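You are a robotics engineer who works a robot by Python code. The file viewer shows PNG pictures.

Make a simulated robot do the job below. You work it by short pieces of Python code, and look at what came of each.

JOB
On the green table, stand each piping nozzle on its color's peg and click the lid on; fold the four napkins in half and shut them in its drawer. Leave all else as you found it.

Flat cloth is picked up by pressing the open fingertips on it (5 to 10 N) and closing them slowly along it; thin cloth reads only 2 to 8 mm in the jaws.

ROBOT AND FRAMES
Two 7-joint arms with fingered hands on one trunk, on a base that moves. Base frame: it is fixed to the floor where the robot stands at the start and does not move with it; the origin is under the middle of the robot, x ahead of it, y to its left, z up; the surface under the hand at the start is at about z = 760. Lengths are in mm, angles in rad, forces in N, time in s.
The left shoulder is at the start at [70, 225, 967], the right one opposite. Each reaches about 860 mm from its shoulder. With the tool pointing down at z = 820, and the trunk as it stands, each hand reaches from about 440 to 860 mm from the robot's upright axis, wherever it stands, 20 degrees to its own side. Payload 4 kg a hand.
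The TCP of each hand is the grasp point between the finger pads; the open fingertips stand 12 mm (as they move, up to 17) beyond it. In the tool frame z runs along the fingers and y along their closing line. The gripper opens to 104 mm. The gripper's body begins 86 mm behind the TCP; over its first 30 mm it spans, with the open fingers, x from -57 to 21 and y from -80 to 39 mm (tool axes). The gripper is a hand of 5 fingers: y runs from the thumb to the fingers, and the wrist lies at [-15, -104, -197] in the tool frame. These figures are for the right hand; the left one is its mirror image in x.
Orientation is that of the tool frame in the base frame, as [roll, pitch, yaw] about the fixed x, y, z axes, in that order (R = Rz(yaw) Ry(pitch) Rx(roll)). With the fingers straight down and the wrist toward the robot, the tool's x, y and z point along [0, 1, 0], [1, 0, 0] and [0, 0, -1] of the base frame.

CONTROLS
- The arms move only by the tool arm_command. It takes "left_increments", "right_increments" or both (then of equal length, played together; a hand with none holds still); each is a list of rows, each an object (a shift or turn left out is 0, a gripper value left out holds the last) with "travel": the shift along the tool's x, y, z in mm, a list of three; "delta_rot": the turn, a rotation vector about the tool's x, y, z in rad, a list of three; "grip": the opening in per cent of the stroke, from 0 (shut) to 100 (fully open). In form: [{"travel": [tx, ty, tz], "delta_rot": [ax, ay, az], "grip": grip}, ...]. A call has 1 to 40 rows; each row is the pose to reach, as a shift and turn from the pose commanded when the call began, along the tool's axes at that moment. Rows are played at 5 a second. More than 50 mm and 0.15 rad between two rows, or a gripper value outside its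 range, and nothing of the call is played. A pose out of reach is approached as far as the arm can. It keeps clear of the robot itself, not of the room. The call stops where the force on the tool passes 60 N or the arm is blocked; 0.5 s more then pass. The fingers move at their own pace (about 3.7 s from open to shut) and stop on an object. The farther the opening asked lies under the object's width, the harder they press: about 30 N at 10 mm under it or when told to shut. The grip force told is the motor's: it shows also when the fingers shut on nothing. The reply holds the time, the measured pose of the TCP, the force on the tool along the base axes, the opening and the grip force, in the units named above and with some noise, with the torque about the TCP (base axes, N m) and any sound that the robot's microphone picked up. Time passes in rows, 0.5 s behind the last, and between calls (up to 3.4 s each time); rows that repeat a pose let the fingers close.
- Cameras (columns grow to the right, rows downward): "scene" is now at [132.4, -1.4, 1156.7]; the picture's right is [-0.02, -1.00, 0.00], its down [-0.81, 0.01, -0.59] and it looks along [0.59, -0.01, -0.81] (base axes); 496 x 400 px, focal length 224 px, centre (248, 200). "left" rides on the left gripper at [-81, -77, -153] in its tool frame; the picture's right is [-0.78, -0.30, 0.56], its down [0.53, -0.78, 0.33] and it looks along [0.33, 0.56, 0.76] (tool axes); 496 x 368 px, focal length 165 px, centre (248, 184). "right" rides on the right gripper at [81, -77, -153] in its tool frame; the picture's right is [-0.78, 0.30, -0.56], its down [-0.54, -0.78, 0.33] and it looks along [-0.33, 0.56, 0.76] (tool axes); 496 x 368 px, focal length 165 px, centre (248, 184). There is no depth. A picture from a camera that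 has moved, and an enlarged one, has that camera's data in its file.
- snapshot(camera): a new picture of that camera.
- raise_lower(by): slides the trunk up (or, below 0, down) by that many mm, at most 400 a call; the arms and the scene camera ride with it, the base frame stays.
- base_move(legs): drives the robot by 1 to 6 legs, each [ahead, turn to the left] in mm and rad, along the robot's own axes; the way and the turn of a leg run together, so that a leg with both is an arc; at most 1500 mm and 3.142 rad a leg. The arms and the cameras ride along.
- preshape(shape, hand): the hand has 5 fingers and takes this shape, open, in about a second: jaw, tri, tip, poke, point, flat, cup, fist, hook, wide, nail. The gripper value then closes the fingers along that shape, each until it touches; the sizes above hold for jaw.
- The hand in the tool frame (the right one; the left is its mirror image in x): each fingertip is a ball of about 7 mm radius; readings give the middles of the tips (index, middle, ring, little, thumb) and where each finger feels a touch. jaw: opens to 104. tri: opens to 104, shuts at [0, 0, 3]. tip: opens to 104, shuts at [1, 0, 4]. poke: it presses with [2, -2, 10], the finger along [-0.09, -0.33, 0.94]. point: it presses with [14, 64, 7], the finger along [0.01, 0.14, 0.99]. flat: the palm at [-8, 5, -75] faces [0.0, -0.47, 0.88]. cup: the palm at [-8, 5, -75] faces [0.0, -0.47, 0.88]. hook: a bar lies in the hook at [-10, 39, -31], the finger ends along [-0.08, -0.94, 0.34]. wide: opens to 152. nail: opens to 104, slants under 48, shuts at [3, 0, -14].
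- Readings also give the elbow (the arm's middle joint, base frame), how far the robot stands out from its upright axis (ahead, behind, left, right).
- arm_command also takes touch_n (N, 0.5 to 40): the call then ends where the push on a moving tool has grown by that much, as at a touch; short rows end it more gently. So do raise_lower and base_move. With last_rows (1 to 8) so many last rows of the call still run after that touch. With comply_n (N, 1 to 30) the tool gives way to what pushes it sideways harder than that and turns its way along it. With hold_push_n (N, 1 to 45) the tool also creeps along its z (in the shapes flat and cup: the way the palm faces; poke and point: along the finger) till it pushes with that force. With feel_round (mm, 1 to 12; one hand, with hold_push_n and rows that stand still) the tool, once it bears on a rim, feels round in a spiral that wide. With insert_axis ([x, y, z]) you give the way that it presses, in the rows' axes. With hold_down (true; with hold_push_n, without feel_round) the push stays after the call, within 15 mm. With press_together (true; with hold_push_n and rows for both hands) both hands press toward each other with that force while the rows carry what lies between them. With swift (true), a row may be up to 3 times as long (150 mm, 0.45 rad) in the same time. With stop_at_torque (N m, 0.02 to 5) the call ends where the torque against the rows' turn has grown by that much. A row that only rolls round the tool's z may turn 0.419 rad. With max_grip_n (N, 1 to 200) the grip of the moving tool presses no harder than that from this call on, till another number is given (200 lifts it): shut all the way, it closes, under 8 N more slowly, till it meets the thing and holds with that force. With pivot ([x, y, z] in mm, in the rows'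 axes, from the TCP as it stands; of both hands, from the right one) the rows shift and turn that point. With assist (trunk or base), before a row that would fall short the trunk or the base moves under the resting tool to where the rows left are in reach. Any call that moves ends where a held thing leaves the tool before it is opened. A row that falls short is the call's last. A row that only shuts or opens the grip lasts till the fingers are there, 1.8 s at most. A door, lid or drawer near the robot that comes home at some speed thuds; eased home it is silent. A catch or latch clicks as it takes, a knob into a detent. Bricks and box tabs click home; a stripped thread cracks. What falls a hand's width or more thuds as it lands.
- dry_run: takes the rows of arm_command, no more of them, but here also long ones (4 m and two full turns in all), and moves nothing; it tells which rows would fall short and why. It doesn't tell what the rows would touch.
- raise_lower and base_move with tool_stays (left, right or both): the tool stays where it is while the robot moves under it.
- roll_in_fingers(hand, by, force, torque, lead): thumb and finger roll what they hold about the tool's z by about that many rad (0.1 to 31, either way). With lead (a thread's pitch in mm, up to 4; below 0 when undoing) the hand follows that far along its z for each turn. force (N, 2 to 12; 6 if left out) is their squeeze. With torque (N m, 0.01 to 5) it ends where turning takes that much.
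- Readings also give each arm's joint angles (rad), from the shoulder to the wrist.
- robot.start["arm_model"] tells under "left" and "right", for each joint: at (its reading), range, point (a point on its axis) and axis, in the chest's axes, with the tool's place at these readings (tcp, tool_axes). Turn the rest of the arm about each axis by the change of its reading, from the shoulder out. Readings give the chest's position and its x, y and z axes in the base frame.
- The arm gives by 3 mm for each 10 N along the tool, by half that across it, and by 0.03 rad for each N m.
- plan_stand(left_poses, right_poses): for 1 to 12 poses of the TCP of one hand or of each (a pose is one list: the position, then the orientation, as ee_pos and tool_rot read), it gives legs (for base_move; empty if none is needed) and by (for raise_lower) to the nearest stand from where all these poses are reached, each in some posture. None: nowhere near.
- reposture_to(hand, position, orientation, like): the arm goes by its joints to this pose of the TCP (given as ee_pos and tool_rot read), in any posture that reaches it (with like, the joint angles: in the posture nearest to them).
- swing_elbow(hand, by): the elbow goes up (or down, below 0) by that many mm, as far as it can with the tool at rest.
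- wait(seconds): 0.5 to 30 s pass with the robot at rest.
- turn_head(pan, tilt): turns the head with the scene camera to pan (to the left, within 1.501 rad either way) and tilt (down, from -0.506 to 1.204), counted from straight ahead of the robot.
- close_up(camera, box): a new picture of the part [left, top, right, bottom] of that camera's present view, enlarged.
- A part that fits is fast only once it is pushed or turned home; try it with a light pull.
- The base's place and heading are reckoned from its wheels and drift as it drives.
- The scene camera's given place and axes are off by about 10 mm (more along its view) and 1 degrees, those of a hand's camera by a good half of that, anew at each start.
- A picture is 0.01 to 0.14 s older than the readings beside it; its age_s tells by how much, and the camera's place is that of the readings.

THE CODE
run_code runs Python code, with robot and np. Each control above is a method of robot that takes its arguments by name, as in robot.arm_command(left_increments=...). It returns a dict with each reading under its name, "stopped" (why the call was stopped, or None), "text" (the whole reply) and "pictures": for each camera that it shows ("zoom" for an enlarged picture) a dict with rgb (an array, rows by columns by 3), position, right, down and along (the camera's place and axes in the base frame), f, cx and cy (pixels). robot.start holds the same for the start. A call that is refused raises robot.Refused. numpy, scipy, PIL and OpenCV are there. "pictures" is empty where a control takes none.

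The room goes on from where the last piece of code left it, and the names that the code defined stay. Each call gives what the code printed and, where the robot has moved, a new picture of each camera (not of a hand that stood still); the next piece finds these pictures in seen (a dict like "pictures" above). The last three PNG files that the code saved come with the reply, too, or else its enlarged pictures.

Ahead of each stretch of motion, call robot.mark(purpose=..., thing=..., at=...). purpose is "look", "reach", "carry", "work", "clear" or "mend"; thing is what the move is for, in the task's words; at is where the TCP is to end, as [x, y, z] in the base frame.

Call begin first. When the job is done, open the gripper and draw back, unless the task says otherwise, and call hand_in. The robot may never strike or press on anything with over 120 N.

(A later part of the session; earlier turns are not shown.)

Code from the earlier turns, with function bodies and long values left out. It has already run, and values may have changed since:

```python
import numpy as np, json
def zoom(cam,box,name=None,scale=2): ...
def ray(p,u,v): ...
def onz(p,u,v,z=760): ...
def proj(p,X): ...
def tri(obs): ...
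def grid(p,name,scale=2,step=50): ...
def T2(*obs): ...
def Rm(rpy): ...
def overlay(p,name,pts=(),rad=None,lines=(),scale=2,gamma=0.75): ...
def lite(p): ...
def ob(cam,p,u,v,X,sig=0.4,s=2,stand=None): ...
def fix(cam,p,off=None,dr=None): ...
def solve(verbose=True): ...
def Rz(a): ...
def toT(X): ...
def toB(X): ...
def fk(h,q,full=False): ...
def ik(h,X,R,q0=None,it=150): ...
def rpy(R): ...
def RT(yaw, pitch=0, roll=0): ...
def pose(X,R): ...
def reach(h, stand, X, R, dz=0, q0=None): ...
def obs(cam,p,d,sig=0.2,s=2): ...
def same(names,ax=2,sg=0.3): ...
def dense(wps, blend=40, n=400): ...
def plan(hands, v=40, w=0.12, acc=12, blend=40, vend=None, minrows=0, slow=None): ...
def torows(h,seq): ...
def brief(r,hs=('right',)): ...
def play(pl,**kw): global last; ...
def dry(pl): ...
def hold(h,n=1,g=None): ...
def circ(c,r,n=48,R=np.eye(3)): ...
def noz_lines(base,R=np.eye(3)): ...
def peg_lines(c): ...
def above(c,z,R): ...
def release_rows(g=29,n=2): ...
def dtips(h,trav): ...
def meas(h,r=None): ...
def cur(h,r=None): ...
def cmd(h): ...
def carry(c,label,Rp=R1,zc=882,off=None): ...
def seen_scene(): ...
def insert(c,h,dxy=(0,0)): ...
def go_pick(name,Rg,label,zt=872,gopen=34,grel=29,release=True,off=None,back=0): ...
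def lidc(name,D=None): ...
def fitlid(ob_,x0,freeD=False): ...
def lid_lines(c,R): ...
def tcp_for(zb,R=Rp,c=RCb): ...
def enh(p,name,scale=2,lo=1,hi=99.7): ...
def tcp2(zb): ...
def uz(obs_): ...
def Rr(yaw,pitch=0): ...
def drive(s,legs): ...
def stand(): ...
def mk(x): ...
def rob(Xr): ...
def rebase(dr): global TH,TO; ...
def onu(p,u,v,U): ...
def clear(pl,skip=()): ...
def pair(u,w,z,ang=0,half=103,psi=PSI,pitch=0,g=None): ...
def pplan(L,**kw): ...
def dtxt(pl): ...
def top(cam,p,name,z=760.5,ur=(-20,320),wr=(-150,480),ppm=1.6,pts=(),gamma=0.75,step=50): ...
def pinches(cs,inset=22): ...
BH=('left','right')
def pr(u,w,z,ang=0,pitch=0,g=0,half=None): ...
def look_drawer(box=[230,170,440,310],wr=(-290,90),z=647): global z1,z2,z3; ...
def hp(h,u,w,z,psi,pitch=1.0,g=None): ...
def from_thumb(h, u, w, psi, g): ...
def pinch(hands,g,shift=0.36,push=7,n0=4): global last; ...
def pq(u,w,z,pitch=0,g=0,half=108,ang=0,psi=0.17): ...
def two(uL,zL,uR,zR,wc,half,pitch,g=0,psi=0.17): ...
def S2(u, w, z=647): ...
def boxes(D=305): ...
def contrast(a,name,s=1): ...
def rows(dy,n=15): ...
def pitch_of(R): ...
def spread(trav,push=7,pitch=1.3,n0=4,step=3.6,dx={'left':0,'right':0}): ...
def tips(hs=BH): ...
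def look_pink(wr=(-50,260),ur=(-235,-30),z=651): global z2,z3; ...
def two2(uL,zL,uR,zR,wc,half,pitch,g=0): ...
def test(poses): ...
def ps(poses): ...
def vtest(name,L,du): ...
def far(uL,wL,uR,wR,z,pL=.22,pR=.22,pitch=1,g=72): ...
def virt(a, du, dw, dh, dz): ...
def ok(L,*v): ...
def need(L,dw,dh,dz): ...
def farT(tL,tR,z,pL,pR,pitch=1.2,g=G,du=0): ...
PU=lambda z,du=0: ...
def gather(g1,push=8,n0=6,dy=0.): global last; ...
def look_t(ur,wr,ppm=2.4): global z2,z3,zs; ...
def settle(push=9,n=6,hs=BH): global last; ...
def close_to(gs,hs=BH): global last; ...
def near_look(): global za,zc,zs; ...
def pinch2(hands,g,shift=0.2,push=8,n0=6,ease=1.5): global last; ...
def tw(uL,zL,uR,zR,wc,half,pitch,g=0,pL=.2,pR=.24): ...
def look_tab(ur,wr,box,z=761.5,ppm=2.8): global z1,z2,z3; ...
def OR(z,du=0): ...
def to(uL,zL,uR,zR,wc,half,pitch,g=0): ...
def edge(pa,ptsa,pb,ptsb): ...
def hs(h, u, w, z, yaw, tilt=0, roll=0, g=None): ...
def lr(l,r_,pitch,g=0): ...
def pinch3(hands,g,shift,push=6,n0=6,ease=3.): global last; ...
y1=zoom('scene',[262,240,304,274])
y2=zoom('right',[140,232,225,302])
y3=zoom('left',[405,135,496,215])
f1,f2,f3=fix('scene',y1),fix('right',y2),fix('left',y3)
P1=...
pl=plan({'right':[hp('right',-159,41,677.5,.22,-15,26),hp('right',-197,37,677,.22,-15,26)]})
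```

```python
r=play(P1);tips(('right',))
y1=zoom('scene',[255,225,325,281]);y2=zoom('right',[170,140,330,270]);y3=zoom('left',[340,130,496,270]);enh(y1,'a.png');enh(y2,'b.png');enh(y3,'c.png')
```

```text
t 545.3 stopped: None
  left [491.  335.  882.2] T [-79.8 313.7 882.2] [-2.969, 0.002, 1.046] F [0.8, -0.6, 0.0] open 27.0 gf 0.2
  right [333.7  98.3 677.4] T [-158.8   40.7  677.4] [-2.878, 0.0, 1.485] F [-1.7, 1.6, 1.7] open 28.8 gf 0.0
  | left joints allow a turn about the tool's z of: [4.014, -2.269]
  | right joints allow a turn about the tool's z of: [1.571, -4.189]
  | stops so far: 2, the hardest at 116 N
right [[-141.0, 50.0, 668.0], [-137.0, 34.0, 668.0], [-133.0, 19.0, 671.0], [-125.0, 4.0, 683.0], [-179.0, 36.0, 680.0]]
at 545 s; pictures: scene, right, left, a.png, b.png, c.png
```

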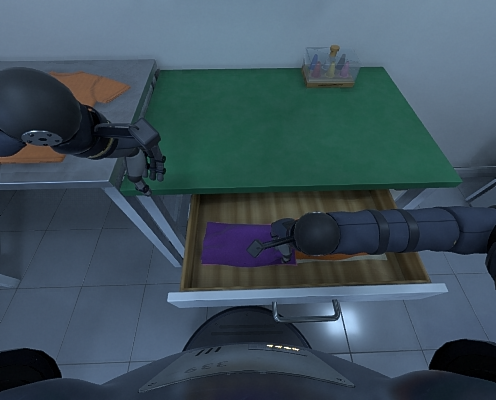

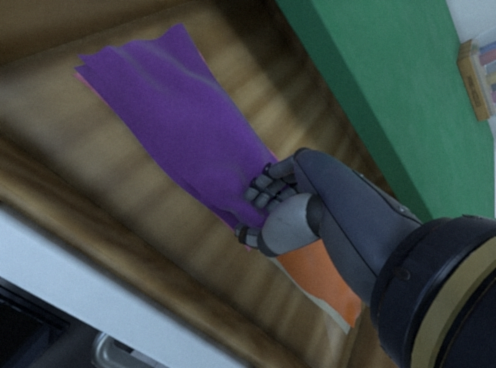

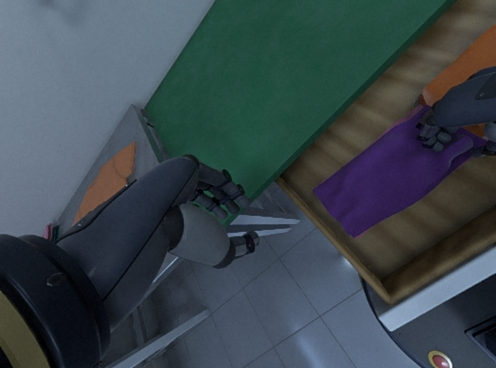

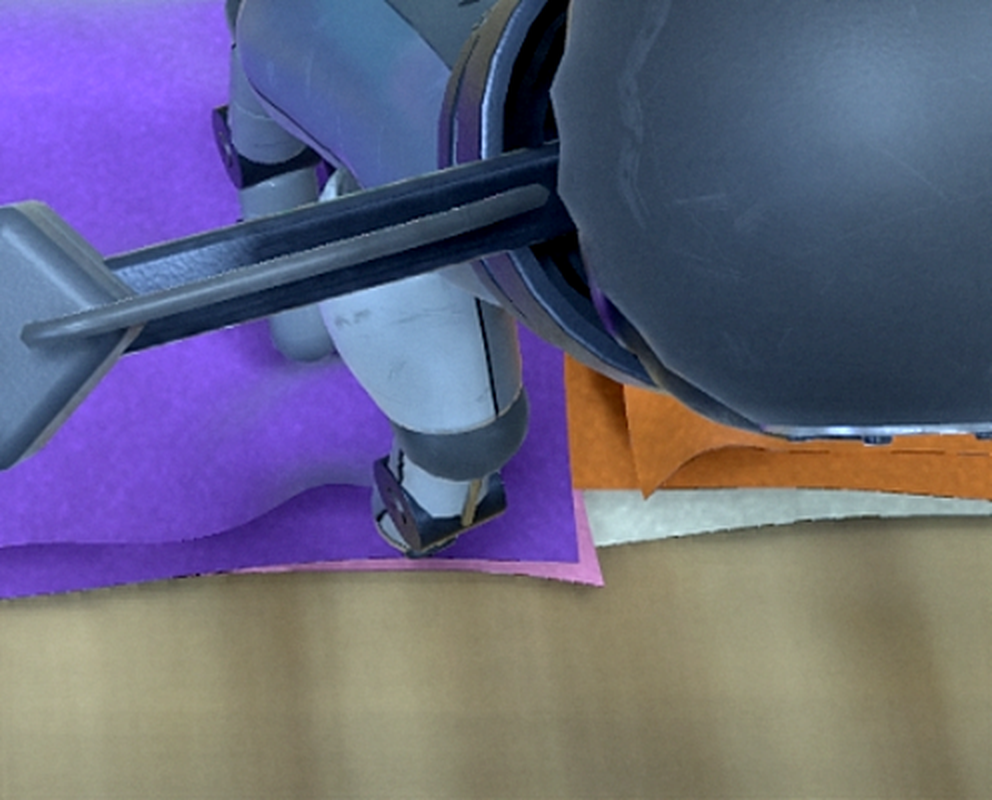

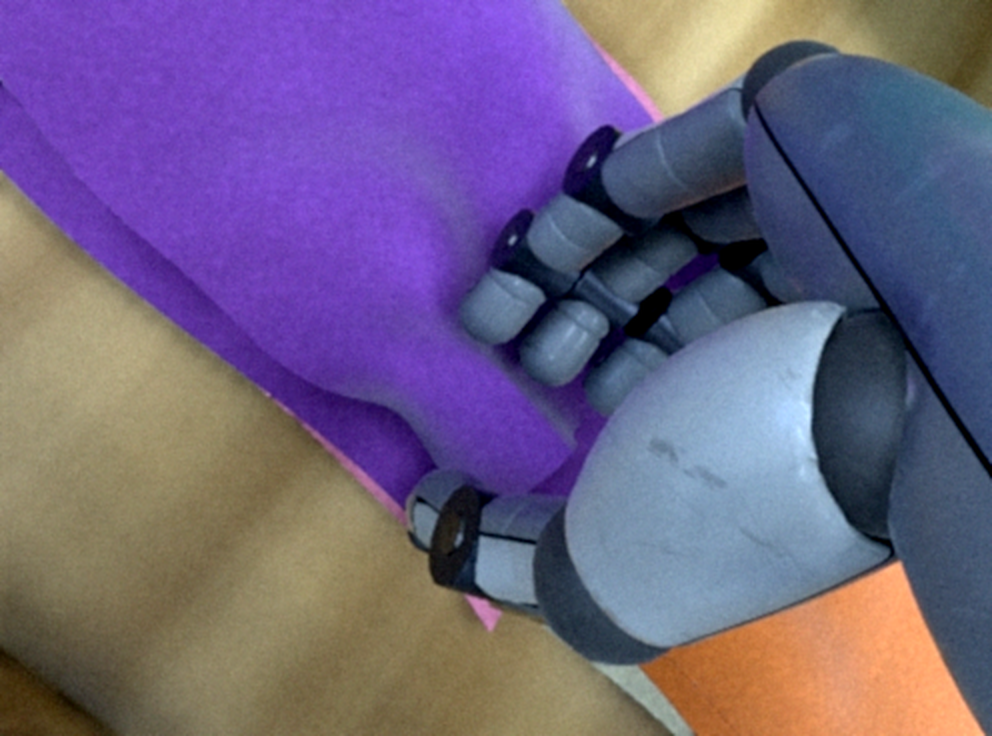

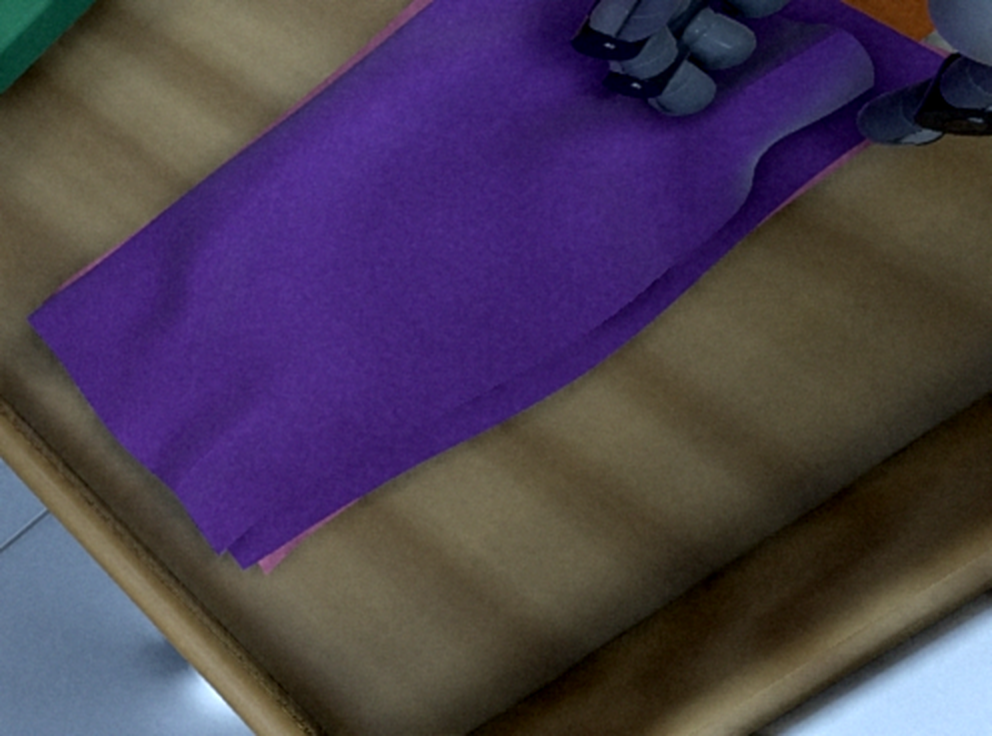

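```python
print('hem');edge(f3,[(637,354),(560,407),(480,460),(410,503),(378,535),(362,585),(340,640),(300,690),(262,728)],f1,[(648,452),(560,453),(470,450),(400,446),(350,455),(290,487),(230,515),(160,535),(60,541),(0,540)])
print('right edge');edge(f3,[(637,354),(630,322),(607,285),(575,255),(540,230),(500,213),(450,200),(400,178),(340,135),(280,65),(228,3)],f1,[(648,452),(646,400),(637,340),(628,290),(624,235),(645,222),(660,200),(668,150),(678,80),(688,10)])
print('ridge');edge(f1,[(620,237),(540,238),(450,240),(380,248),(330,268)],f2,[(637,372),(590,315),(540,262),(490,220),(440,200),(380,200)])
```

```text
hem
(637, 354) [-166.6   16.1  650.9] [1.2, 1.2]
(560, 407) [-165.6   22.1  645.5] [0.0, 0.0]
(480, 460) [-165.1   32.   645.3] [0.0, 0.0]
(410, 503) [-164.3   40.5  645. ] [0.0, 0.0]
(378, 535) [-165.    46.6  647.3] [0.0, 0.0]
(362, 585) [-168.1   53.9  651. ] [0.0, 0.0]
(340, 640) [-171.3   60.7  651.1] [0.0, 0.0]
(300, 690) [-173.1   67.6  648.7] [0.0, 0.0]
(262, 728) [-174.    73.5  647.2] [0.0, 0.0]
right edge
(637, 354) [-165.9   17.8  656.5] [0.0, 0.0]
(630, 322) [-163.    19.4  665.4] [0.0, 0.0]
(607, 285) [-159.    21.4  674.4] [0.0, 0.0]
(575, 255) [-155.1   22.1  678.4] [0.0, 0.0]
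(540, 230) [-151.2   21.1  677.8] [0.0, 0.0]
(500, 213) [-147.    17.4  670.1] [0.0, 0.0]
(450, 200) [-142.    14.2  661.5] [0.0, 0.0]
(400, 178) [-136.2   11.7  656. ] [0.0, 0.0]
(340, 135) [-127.7    9.1  653.9] [0.0, 0.0]
(280, 65) [-117.2    6.7  658. ] [0.0, 0.0]
(228, 3) [-110.     2.6  652.2] [5.0, 5.0]
ridge
(620, 237) [-153.2   23.   681.7] [0.0, 0.0]
(540, 238) [-151.2   30.9  676.6] [0.0, 0.0]
(450, 240) [-149.8   40.3  673. ] [0.0, 0.0]
(380, 248) [-149.6   47.9  670.6] [0.0, 0.0]
(330, 268) [-150.9   53.4  668.5] [0.0, 0.0]
at 545 s; pictures: none, as the robot has not moved
```

```python
robot.mark(purpose='work',thing='purple napkin, smooth the corner',at=toB([-141,45,671]).tolist())
pl=plan({'right':[hp('right',-156,45,702,.22,-10,26),hp('right',-145,85,700,.22,3,26),hp('right',-142,95,672,.22,8,26),hp('right',-141,45,671,.22,8,26)]},v=16,acc=6,blend=10,slow={3:7})
print(len(pl['right']),dtxt(pl));clear(pl);r=play(pl);tips(('right',))
y1=zoom('scene',[255,225,325,281]);y2=zoom('right',[170,170,330,300]);y3=zoom('left',[340,100,496,240]);enh(y1,'a.png');enh(y2,'b.png');enh(y3,'c.png')
```

```text
14 every row is in reach
right {'panel': (30, 11, (0.0, -45.0, -90.0))}
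t 548.5 stopped: None
  right [352.5  96.5 670.9] T [-140.3   44.6  670.9] [3.005, 0.002, 1.485] F [1.2, 1.1, 0.4] open 28.8 gf 0.0
  | right joints allow a turn about the tool's z of: [0.698, -1.396]
  | stops so far: 2, the hardest at 116 N
right [[-121.0, 55.0, 669.0], [-117.0, 38.0, 670.0], [-114.0, 23.0, 673.0], [-111.0, 7.0, 686.0], [-161.0, 40.0, 665.0]]
at 549 s; pictures: scene, right, a.png, b.png, c.png
```

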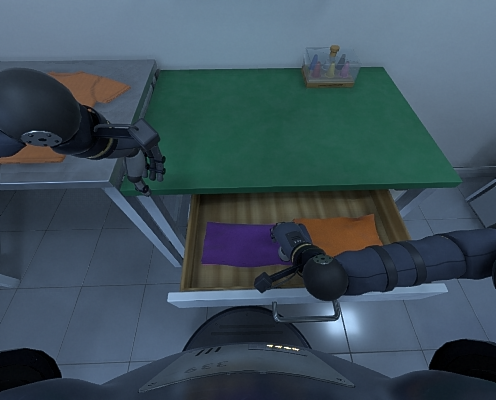

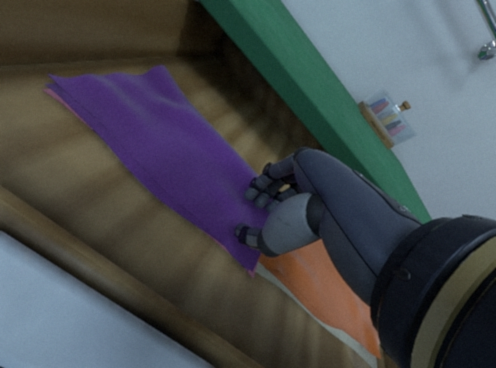

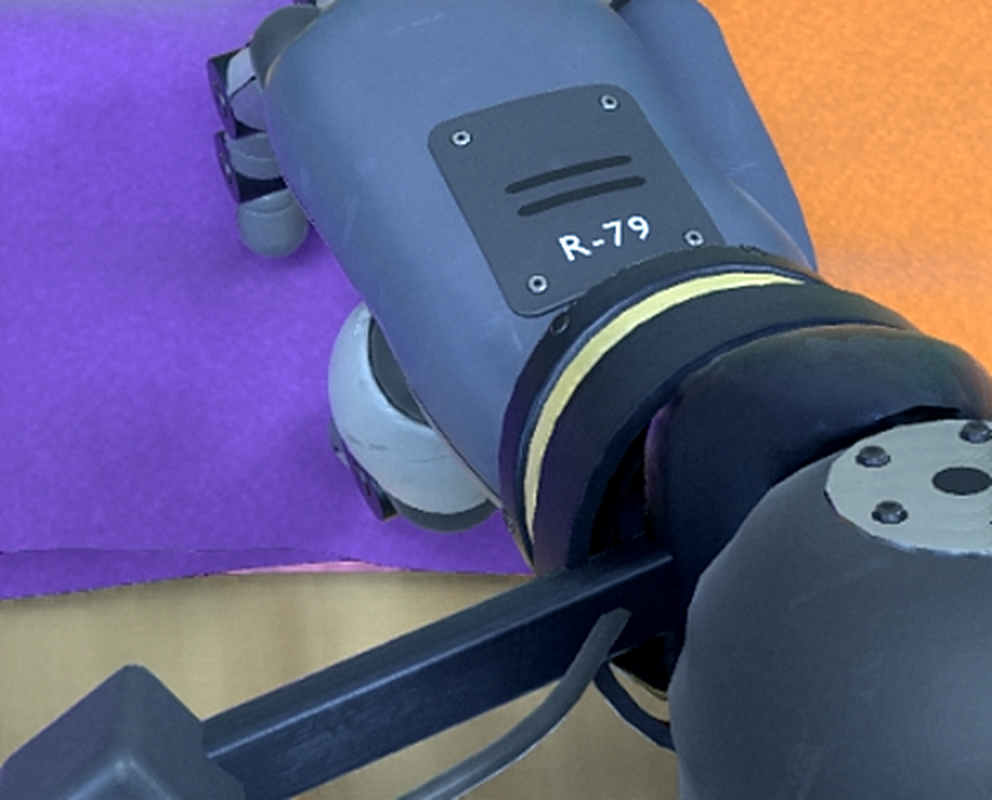

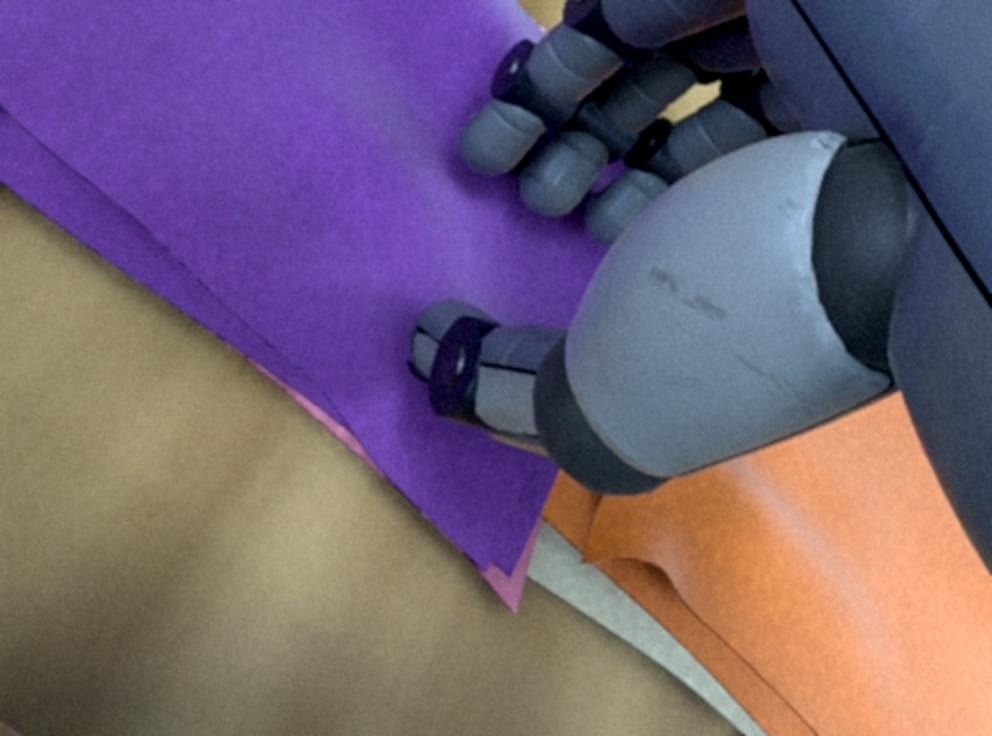

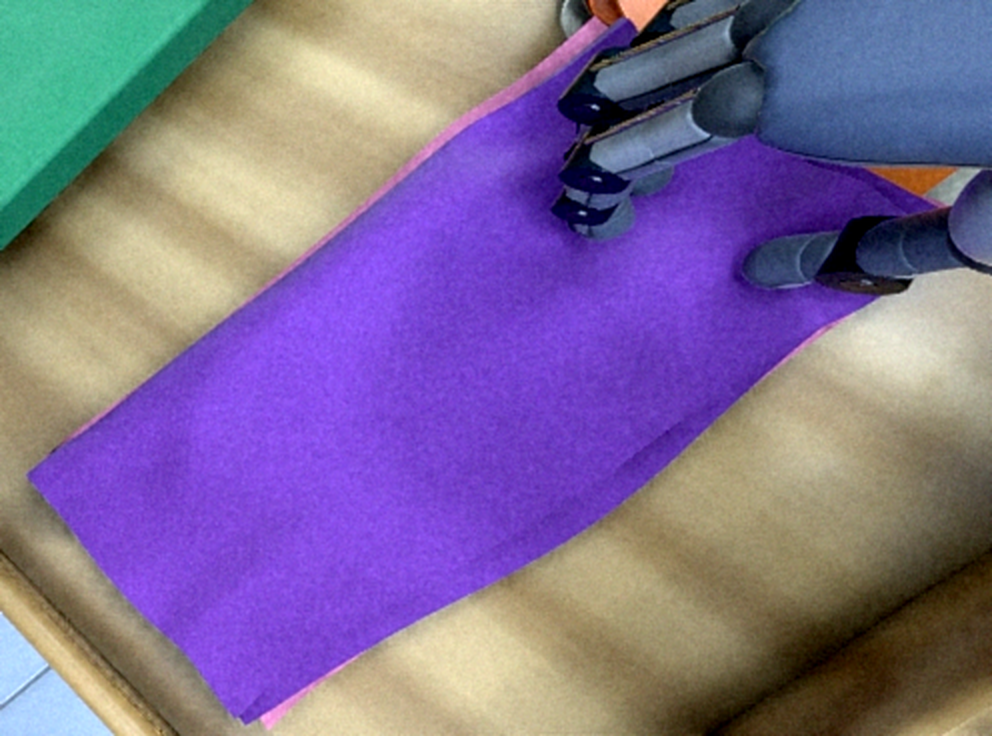

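```python
robot.mark(purpose='clear',thing='purple napkin',at=toB([-120,-40,860]).tolist())
pl=plan({'right':[hp('right',-140,36,682,.22,8,26),hp('right',-132,10,770,.2,6,40),hp('right',-110,-60,860,.15,6,50)]},v=30,acc=7,blend=25)
print(len(pl['right']),dtxt(pl));clear(pl);r=play(pl)
z1=zoom('scene',[180,170,420,300]);z2=zoom('right',[0,60,300,368]);z3=zoom('left',[250,20,496,300])
kw=dict(z=654,ur=(-230,-20),wr=(-290,290),ppm=1.75,step=50)
_=top('scene',z1,'a.png',gamma=0.6,**kw);enh(z2,'b.png');enh(z3,'c.png')
```

```text
11 right hand would fall short: row 4, 5, 6, 7, 8, 9, 10, 11 (row 4: joint 4 at its end (1 is at the shoulder); short by 8.0 mm and 0.0 rad; the last pose is in reach with the trunk moved by 150.0 mm; with assist the robot looks for a place from which the rows are in reach)
right {'panel': (34, 0, (0.0, -45.0, -90.0))}
t 549.7 stopped: None
  right [351.1  73.8 726.5] T [-134.8   22.6  726.5] [3.014, -0.002, 1.477] F [0.5, 2.0, -1.3] open 41.1 gf 0.0
  | right hand out of reach, approached as far as the arm can: row 4 (row 4: joint 4 at its end (1 is at the shoulder); short by 8.0 mm and 0.0 rad)
  | right joints allow a turn about the tool's z of: [0.524, -1.396]
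  | stops so far: 2, the hardest at 116 N
at 550 s; pictures: scene, right, a.png, b.png, c.png
```

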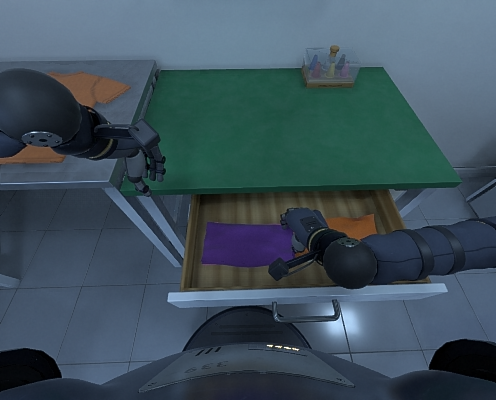

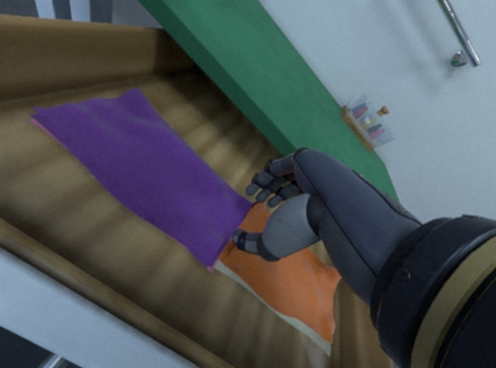

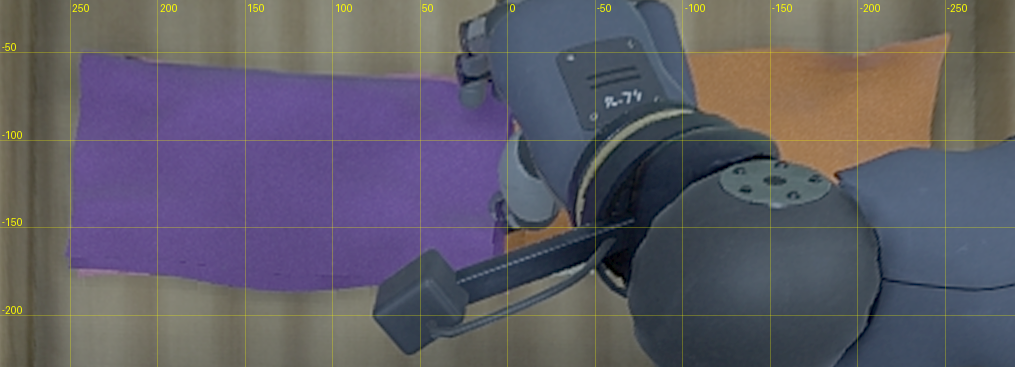

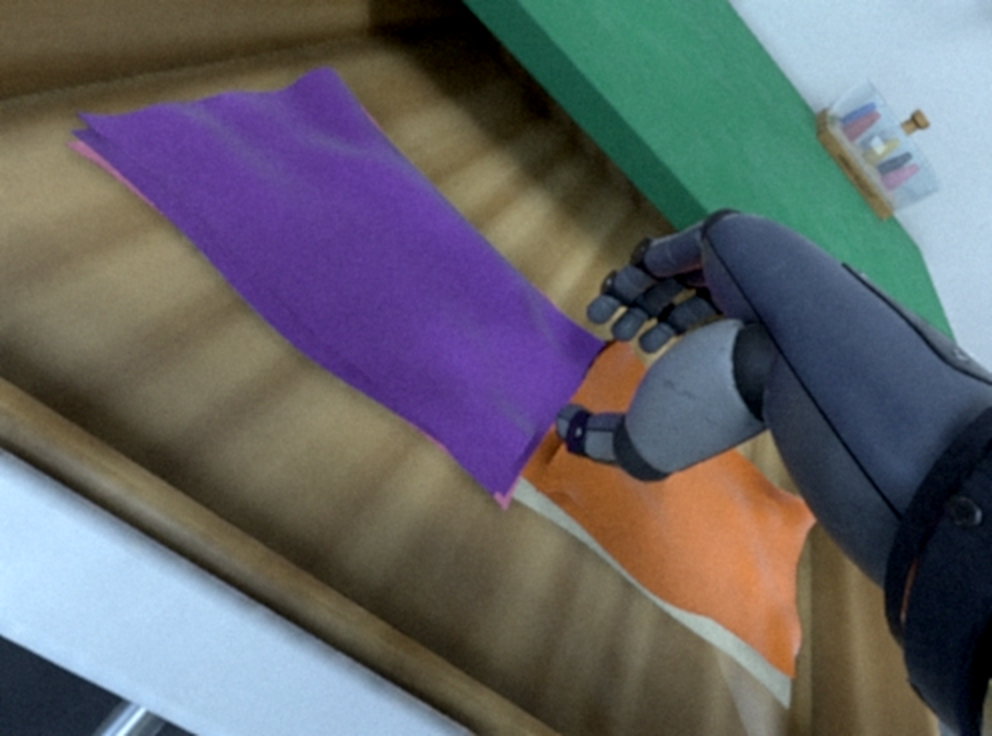

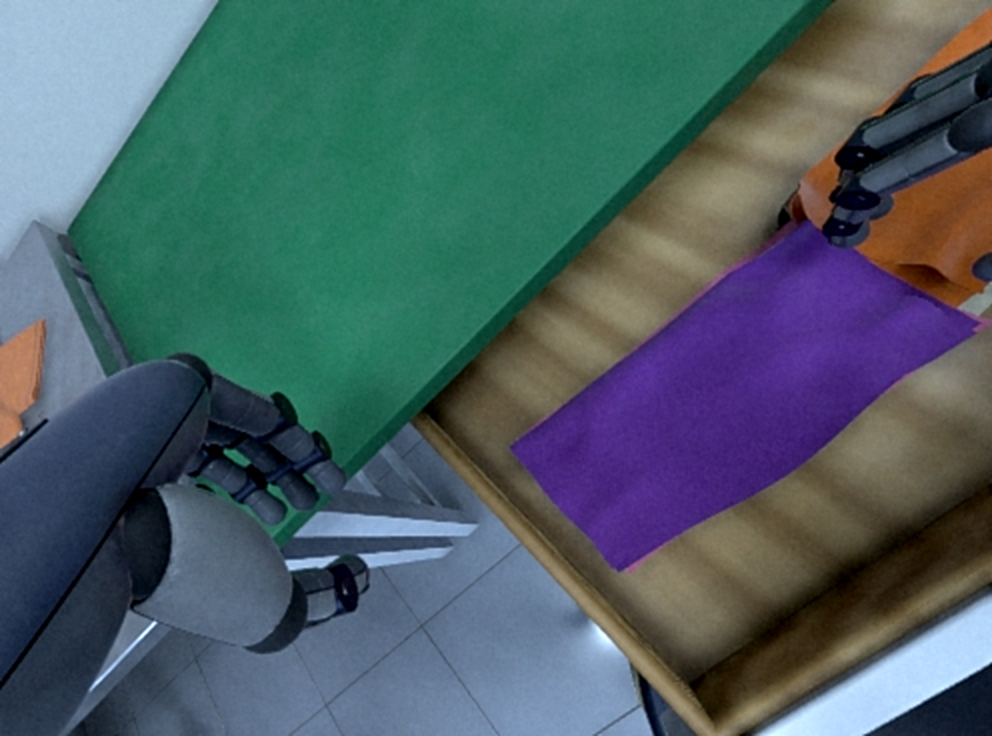

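```python
robot.mark(purpose='reach',thing='drawer handle',at=toB([-304,-8,678]).tolist())
r=robot.base_move(legs=[[-110,0]],tool_stays='right');last=r;brief(r,BH);print(stand())
z1=zoom('scene',[150,140,440,330]);enh(z1,'a.png')
f1=fix('scene',z1)
print(r['right_joint angles'],toT(r['right_elbow']))
```

```text
t 552.6 stopped: None
  left [386.3 370.9 881.9] T [-190.5  316.5  881.9] [-2.967, 0.002, 1.047] F [0.0, -1.5, 0.7] open 27.0 gf 0.1
  right [351.2  74.3 725.5] T [-134.9   23.1  725.5] [3.023, -0.004, 1.477] F [-1.2, 1.0, 1.4] open 41.1 gf 0.1
  | stops so far: 2, the hardest at 116 N
[-597.3  139.2   -0. ]
[1.086, 0.824, -1.609, 2.21, 0.314, -1.229, 1.375] [-324.1 -318.8  954. ]
at 553 s; pictures: scene, left, a.png
```

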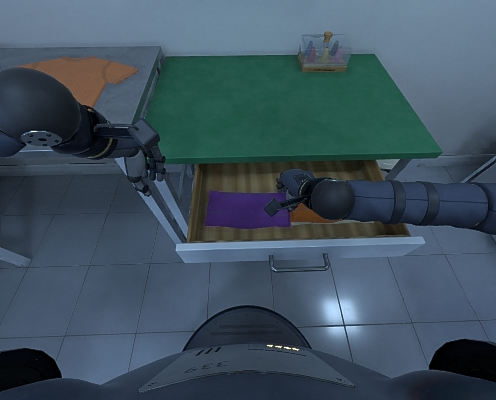

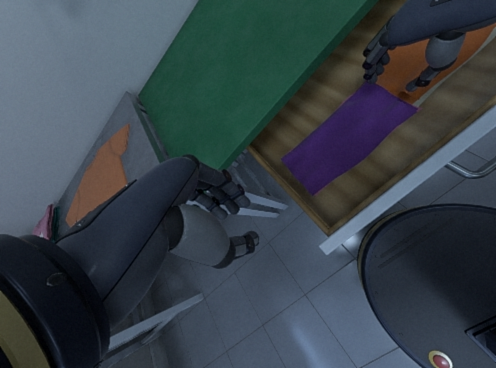

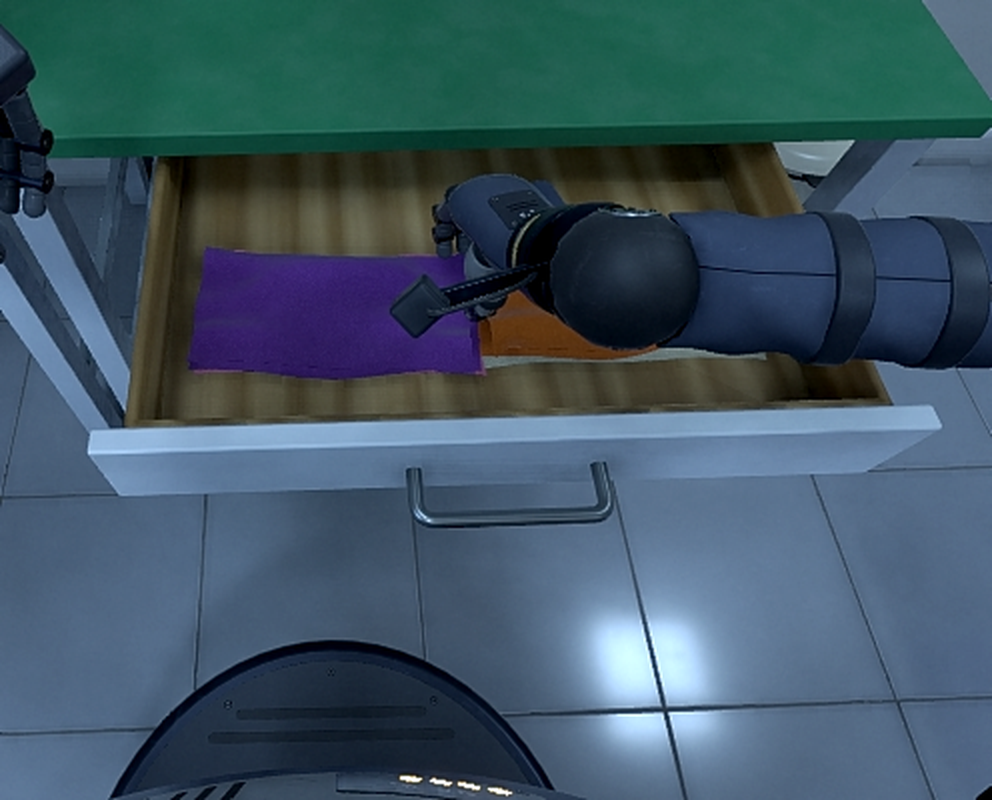

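```python
for u,v in ((425,519),(512,517),(603,514)): print(np.round(toT(onz(f1,u/2,v/2,678)),1))
for u,v in ((89,453),(941,428)): print('panel top front',np.round(toT(onz(f1,u/2,v/2,724)),1))
def hpath(W): return plan({'right':[hp('right',*a) for a in W]},v=36,w=0.13,acc=9,blend=30)
C={'a':[(-160,23,780,.1,22,40),(-250,20,795,.05,48,40),(-338,10,745,0,72,40),(-348,-8,685,0,79,40)],
   'b':[(-150,40,785,.0,30,40),(-240,50,795,-.1,60,40),(-335,25,745,-.05,78,40),(-348,-8,682,0,79,40)],
   'c':[(-140,30,780,.1,35,40),(-225,20,790,.05,68,40),(-330,0,760,0,80,40),(-348,-8,682,0,79,40)]}
for k,W in C.items():
    pl=hpath(W);print(k,len(pl['right']),dtxt(pl));clear(pl)
```

```text
[-312.1   65.9  678. ]
[-312.7    2.6  678. ]
[-312.7  -63.9  678. ]
panel top front [-271.6  301.7  724. ]
panel top front [-272.6 -301.2  724. ]
a 15 right hand would fall short: row 6, 7, 8, 9, 10, 11 (row 6: joint 4 at its end (1 is at the shoulder); short by 14.0 mm and 0.052 rad; another posture of the arm reaches the last pose; with assist the robot looks for a place from which the rows are in reach)
right {'panel': (33, 8, (0.0, -22.0, 2.0)), 'handle': (29, 14, (0.0, 22.0, 3.0))}
b 16 every row is in reach
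right {'panel': (29, 9, (0.0, -22.0, 2.0)), 'handle': (27, 15, (0.0, 22.0, 3.0))}
c 17 every row is in reach
right {'panel': (23, 10, (0.0, -32.0, -16.0)), 'handle': (26, 14, (0.0, -22.0, 2.0))}
at 553 s; pictures: scene
```

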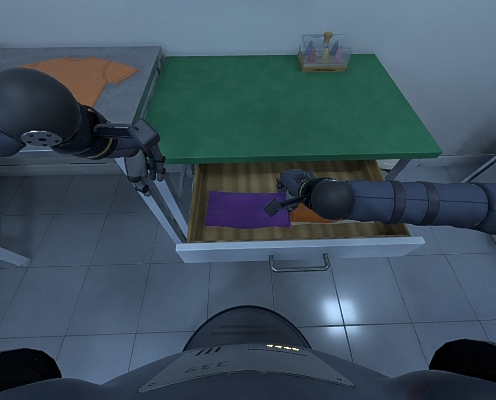

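```python
pl=hpath([(-140,30,784,.1,35,36),(-225,20,800,.05,68,36),(-338,0,768,0,80,36),(-352,-8,679,0,79,36)])
print(len(pl['right']),dtxt(pl));clear(pl)
if 'every row' in dtxt(pl):
    r=play(pl);tips(('right',))
    z1=zoom('scene',[150,140,440,330]);enh(z1,'a.png');z2=zoom('right',[100,60,400,330]);enh(z2,'b.png');z3=zoom('left',[280,0,496,300]);enh(z3,'c.png')
```

```text
18 every row is in reach
right {'panel': (33, 10, (0.0, -32.0, -16.0)), 'handle': (29, 17, (0.0, 22.0, 3.0))}
t 556.7 stopped: None
  right [135.2 109.4 678.7] T [-351.4   -8.3  678.7] [1.761, 0.001, 1.267] F [4.5, -5.6, 5.0] open 37.2 gf 0.1
  | right joints allow a turn about the tool's z of: [1.222, -4.538]
  | stops so far: 2, the hardest at 116 N
right [[-343.0, -2.0, 704.0], [-343.0, -20.0, 704.0], [-346.0, -34.0, 704.0], [-357.0, -52.0, 709.0], [-354.0, -8.0, 651.0]]
at 557 s; pictures: scene, right, a.png, b.png, c.png
```

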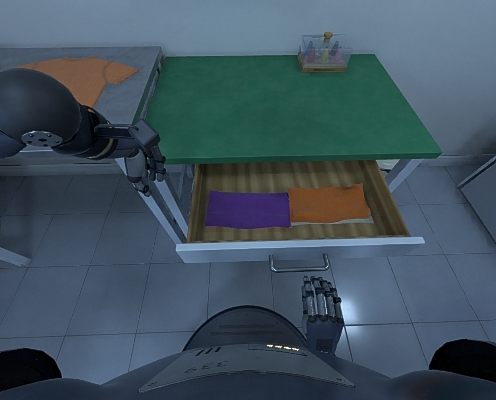

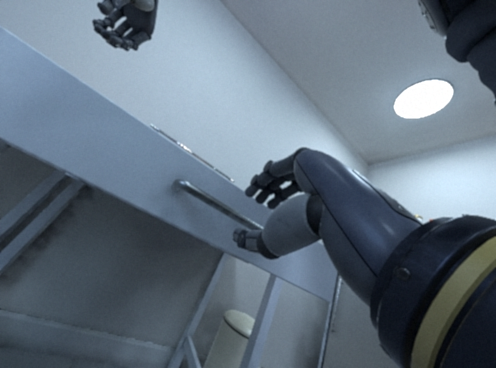

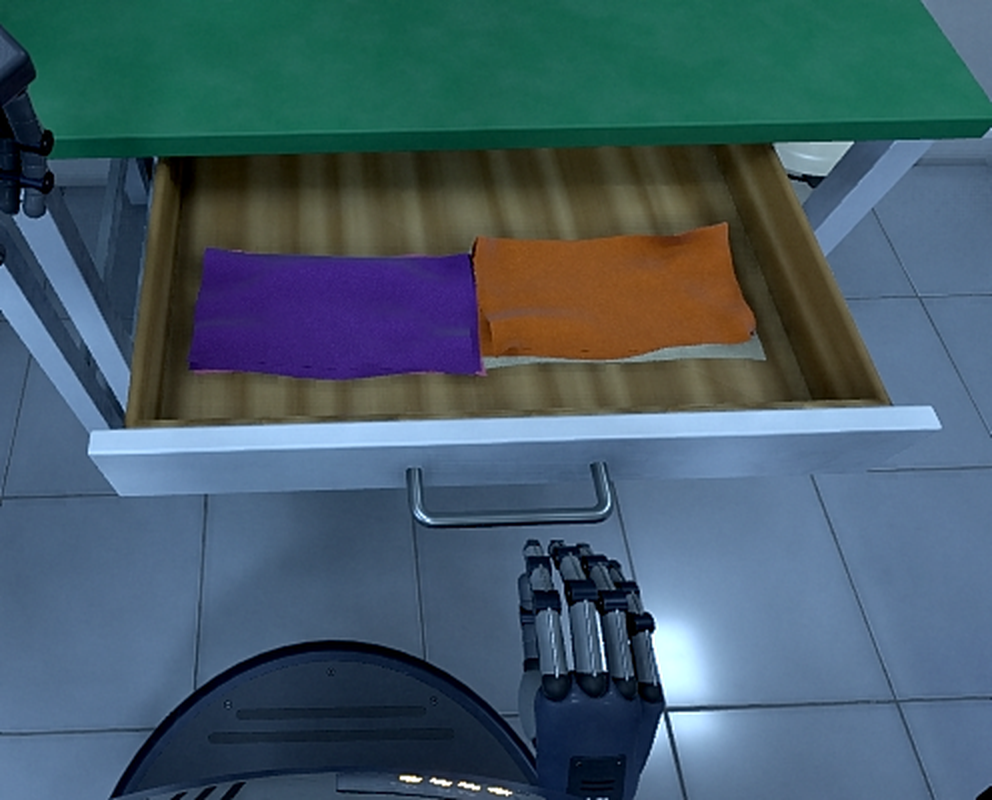

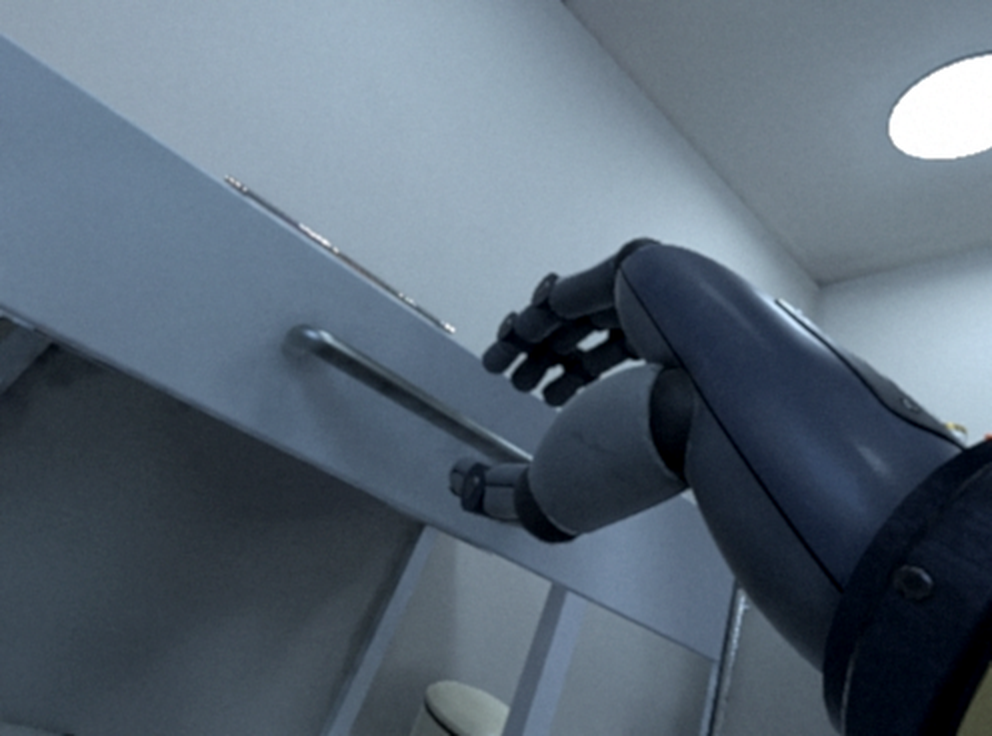

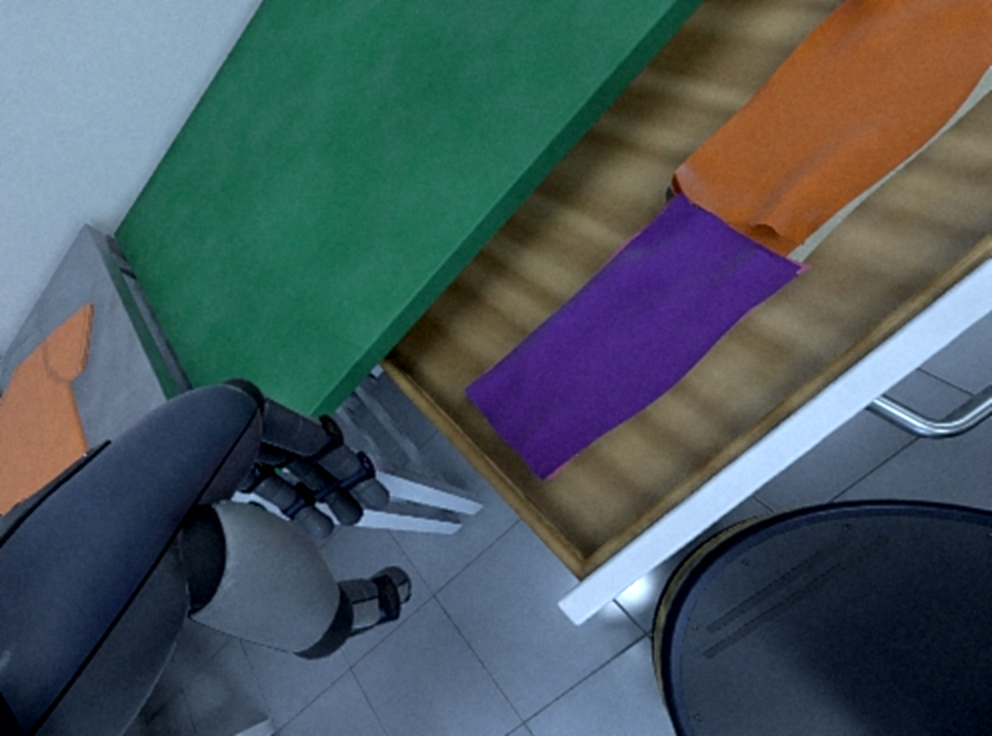

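```python
y1=zoom('scene',[280,175,380,235]);y2=zoom('scene',[198,178,298,238]);y3=zoom('left',[380,20,496,140])
enh(y1,'a.png');enh(y2,'b.png');enh(y3,'c.png')
f1,f2=fix('scene',z1),fix('right',z2)
edge(f2,[(330,350),(400,393),(470,435)],f1,[(425,519),(512,517),(603,514)])
```

```text
(330, 350) [-311.7   57.3  676.8] [0.1, 0.1]
(400, 393) [-311.9   20.4  676.3] [0.0, 0.0]
(470, 435) [-312.   -21.   676.1] [0.0, 0.0]
at 557 s; pictures: a.png, b.png, c.png
```

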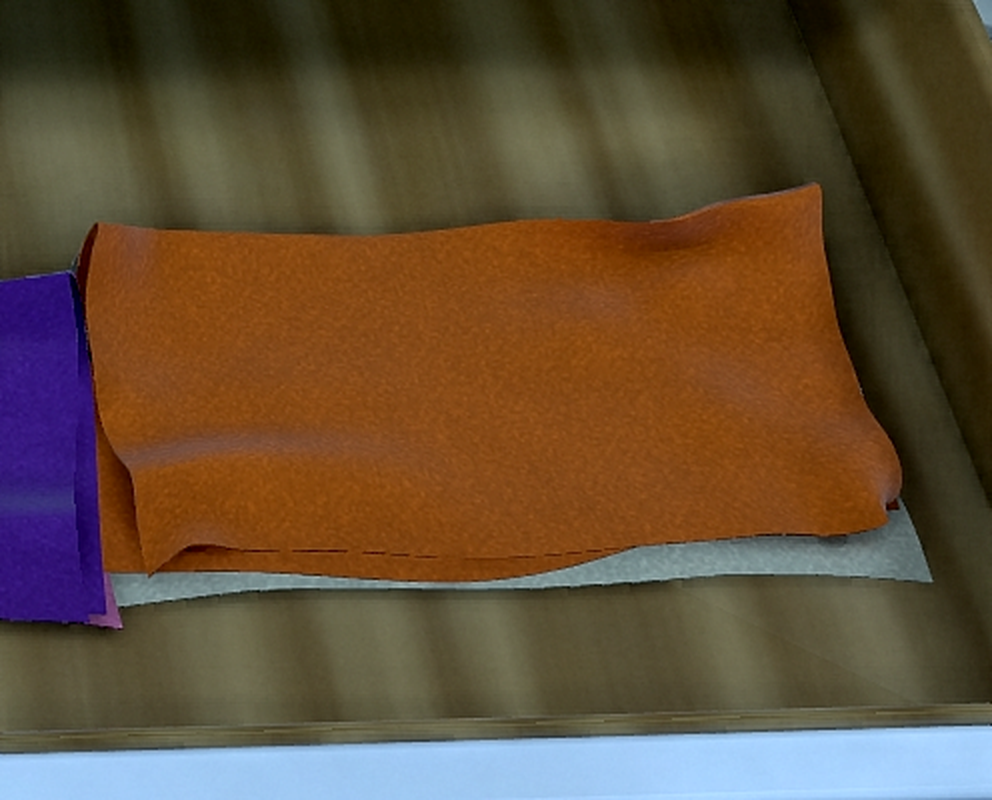

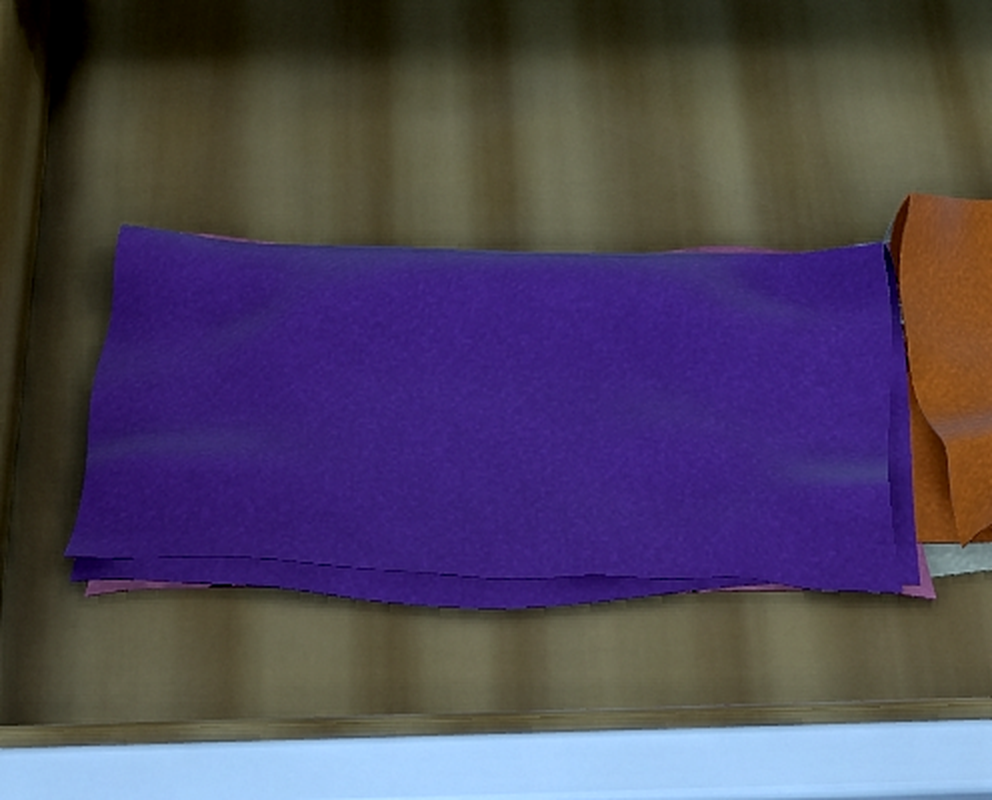

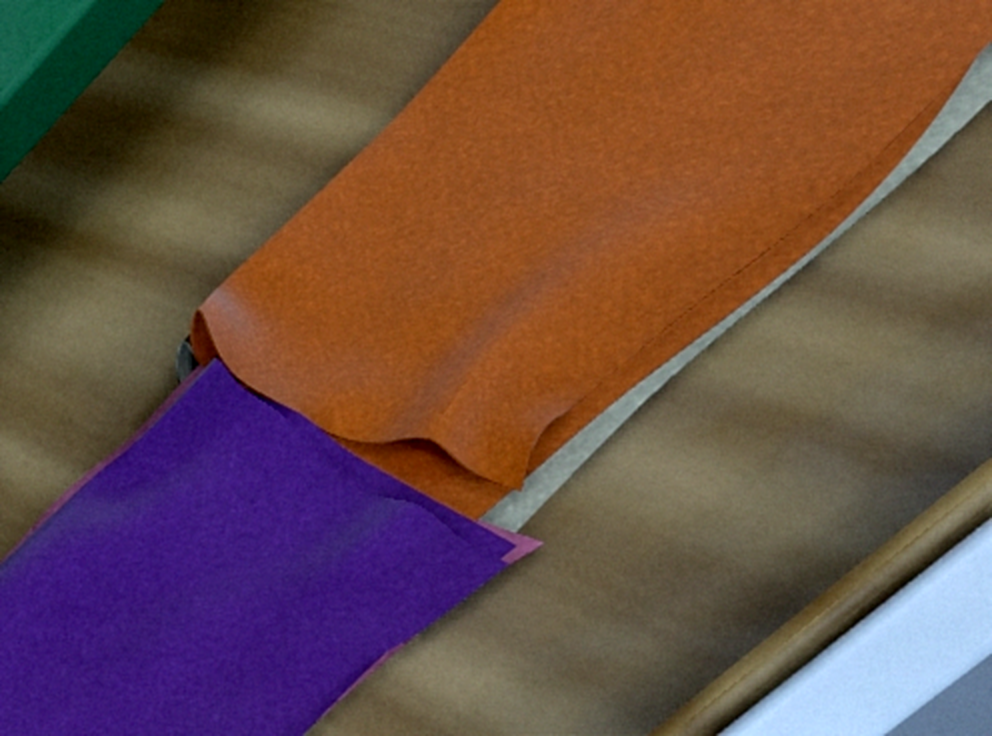

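```python
robot.mark(purpose='reach',thing='drawer handle',at=toB([-311,-8,677]).tolist())
pl=plan({'right':[hp('right',-311,-8,677,0,79,26)]},v=12,acc=6);r=play(pl)
r=robot.arm_command(right_increments=[{'grip':0.}]*5,max_grip_n=15);last=r;brief(r,('right',));tips(('right',))
pl=plan({'right':[hp('right',-26,-8,677,0,79,0)]},v=22,acc=3,vend=4);print(len(pl['right']),dtxt(pl))
clear(plan({'right':[hp('right',2,-8,677,0,79,0)]}),skip=('panel','handle','wallL','wallR'))
```

```text
t 557.9 stopped: None
  right [173.5  96.9 677.2] T [-311.2   -8.7  677.2] [1.761, 0.001, 1.265] F [2.6, -5.7, 3.8] open 27.6 gf 0.0
  | right joints allow a turn about the tool's z of: [1.222, -4.538]
  | stops so far: 2, the hardest at 116 N
t 560.3 stopped: None
  right [174.3  96.8 676.6] T [-310.4   -8.6  676.6] [1.761, 0.004, 1.267] F [4.5, -6.2, 5.0] open 5.7 gf 15.1
  | left_mean force: [0.94, 0.15, -1.13]
  | right_mean force: [3.5, -5.74, 4.61]
  | right_touch: [[6.0, 5.2, 1.7], [-10.8, 5.3, 1.4], [-27.7, 4.2, -0.7], -, [0.1, -6.0, 0.8]]
  | right joints allow a turn about the tool's z of: [1.222, -4.538]
  | stops so far: 2, the hardest at 116 N
right [[-305.0, -2.0, 684.0], [-305.0, -20.0, 685.0], [-307.0, -36.0, 686.0], [-321.0, -52.0, 686.0], [-310.0, -8.0, 665.0]]
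19 every row is in reach
right {'table': (7, 10, (-10.0, 43.0, -32.0))}
at 560 s; pictures: scene, right
```

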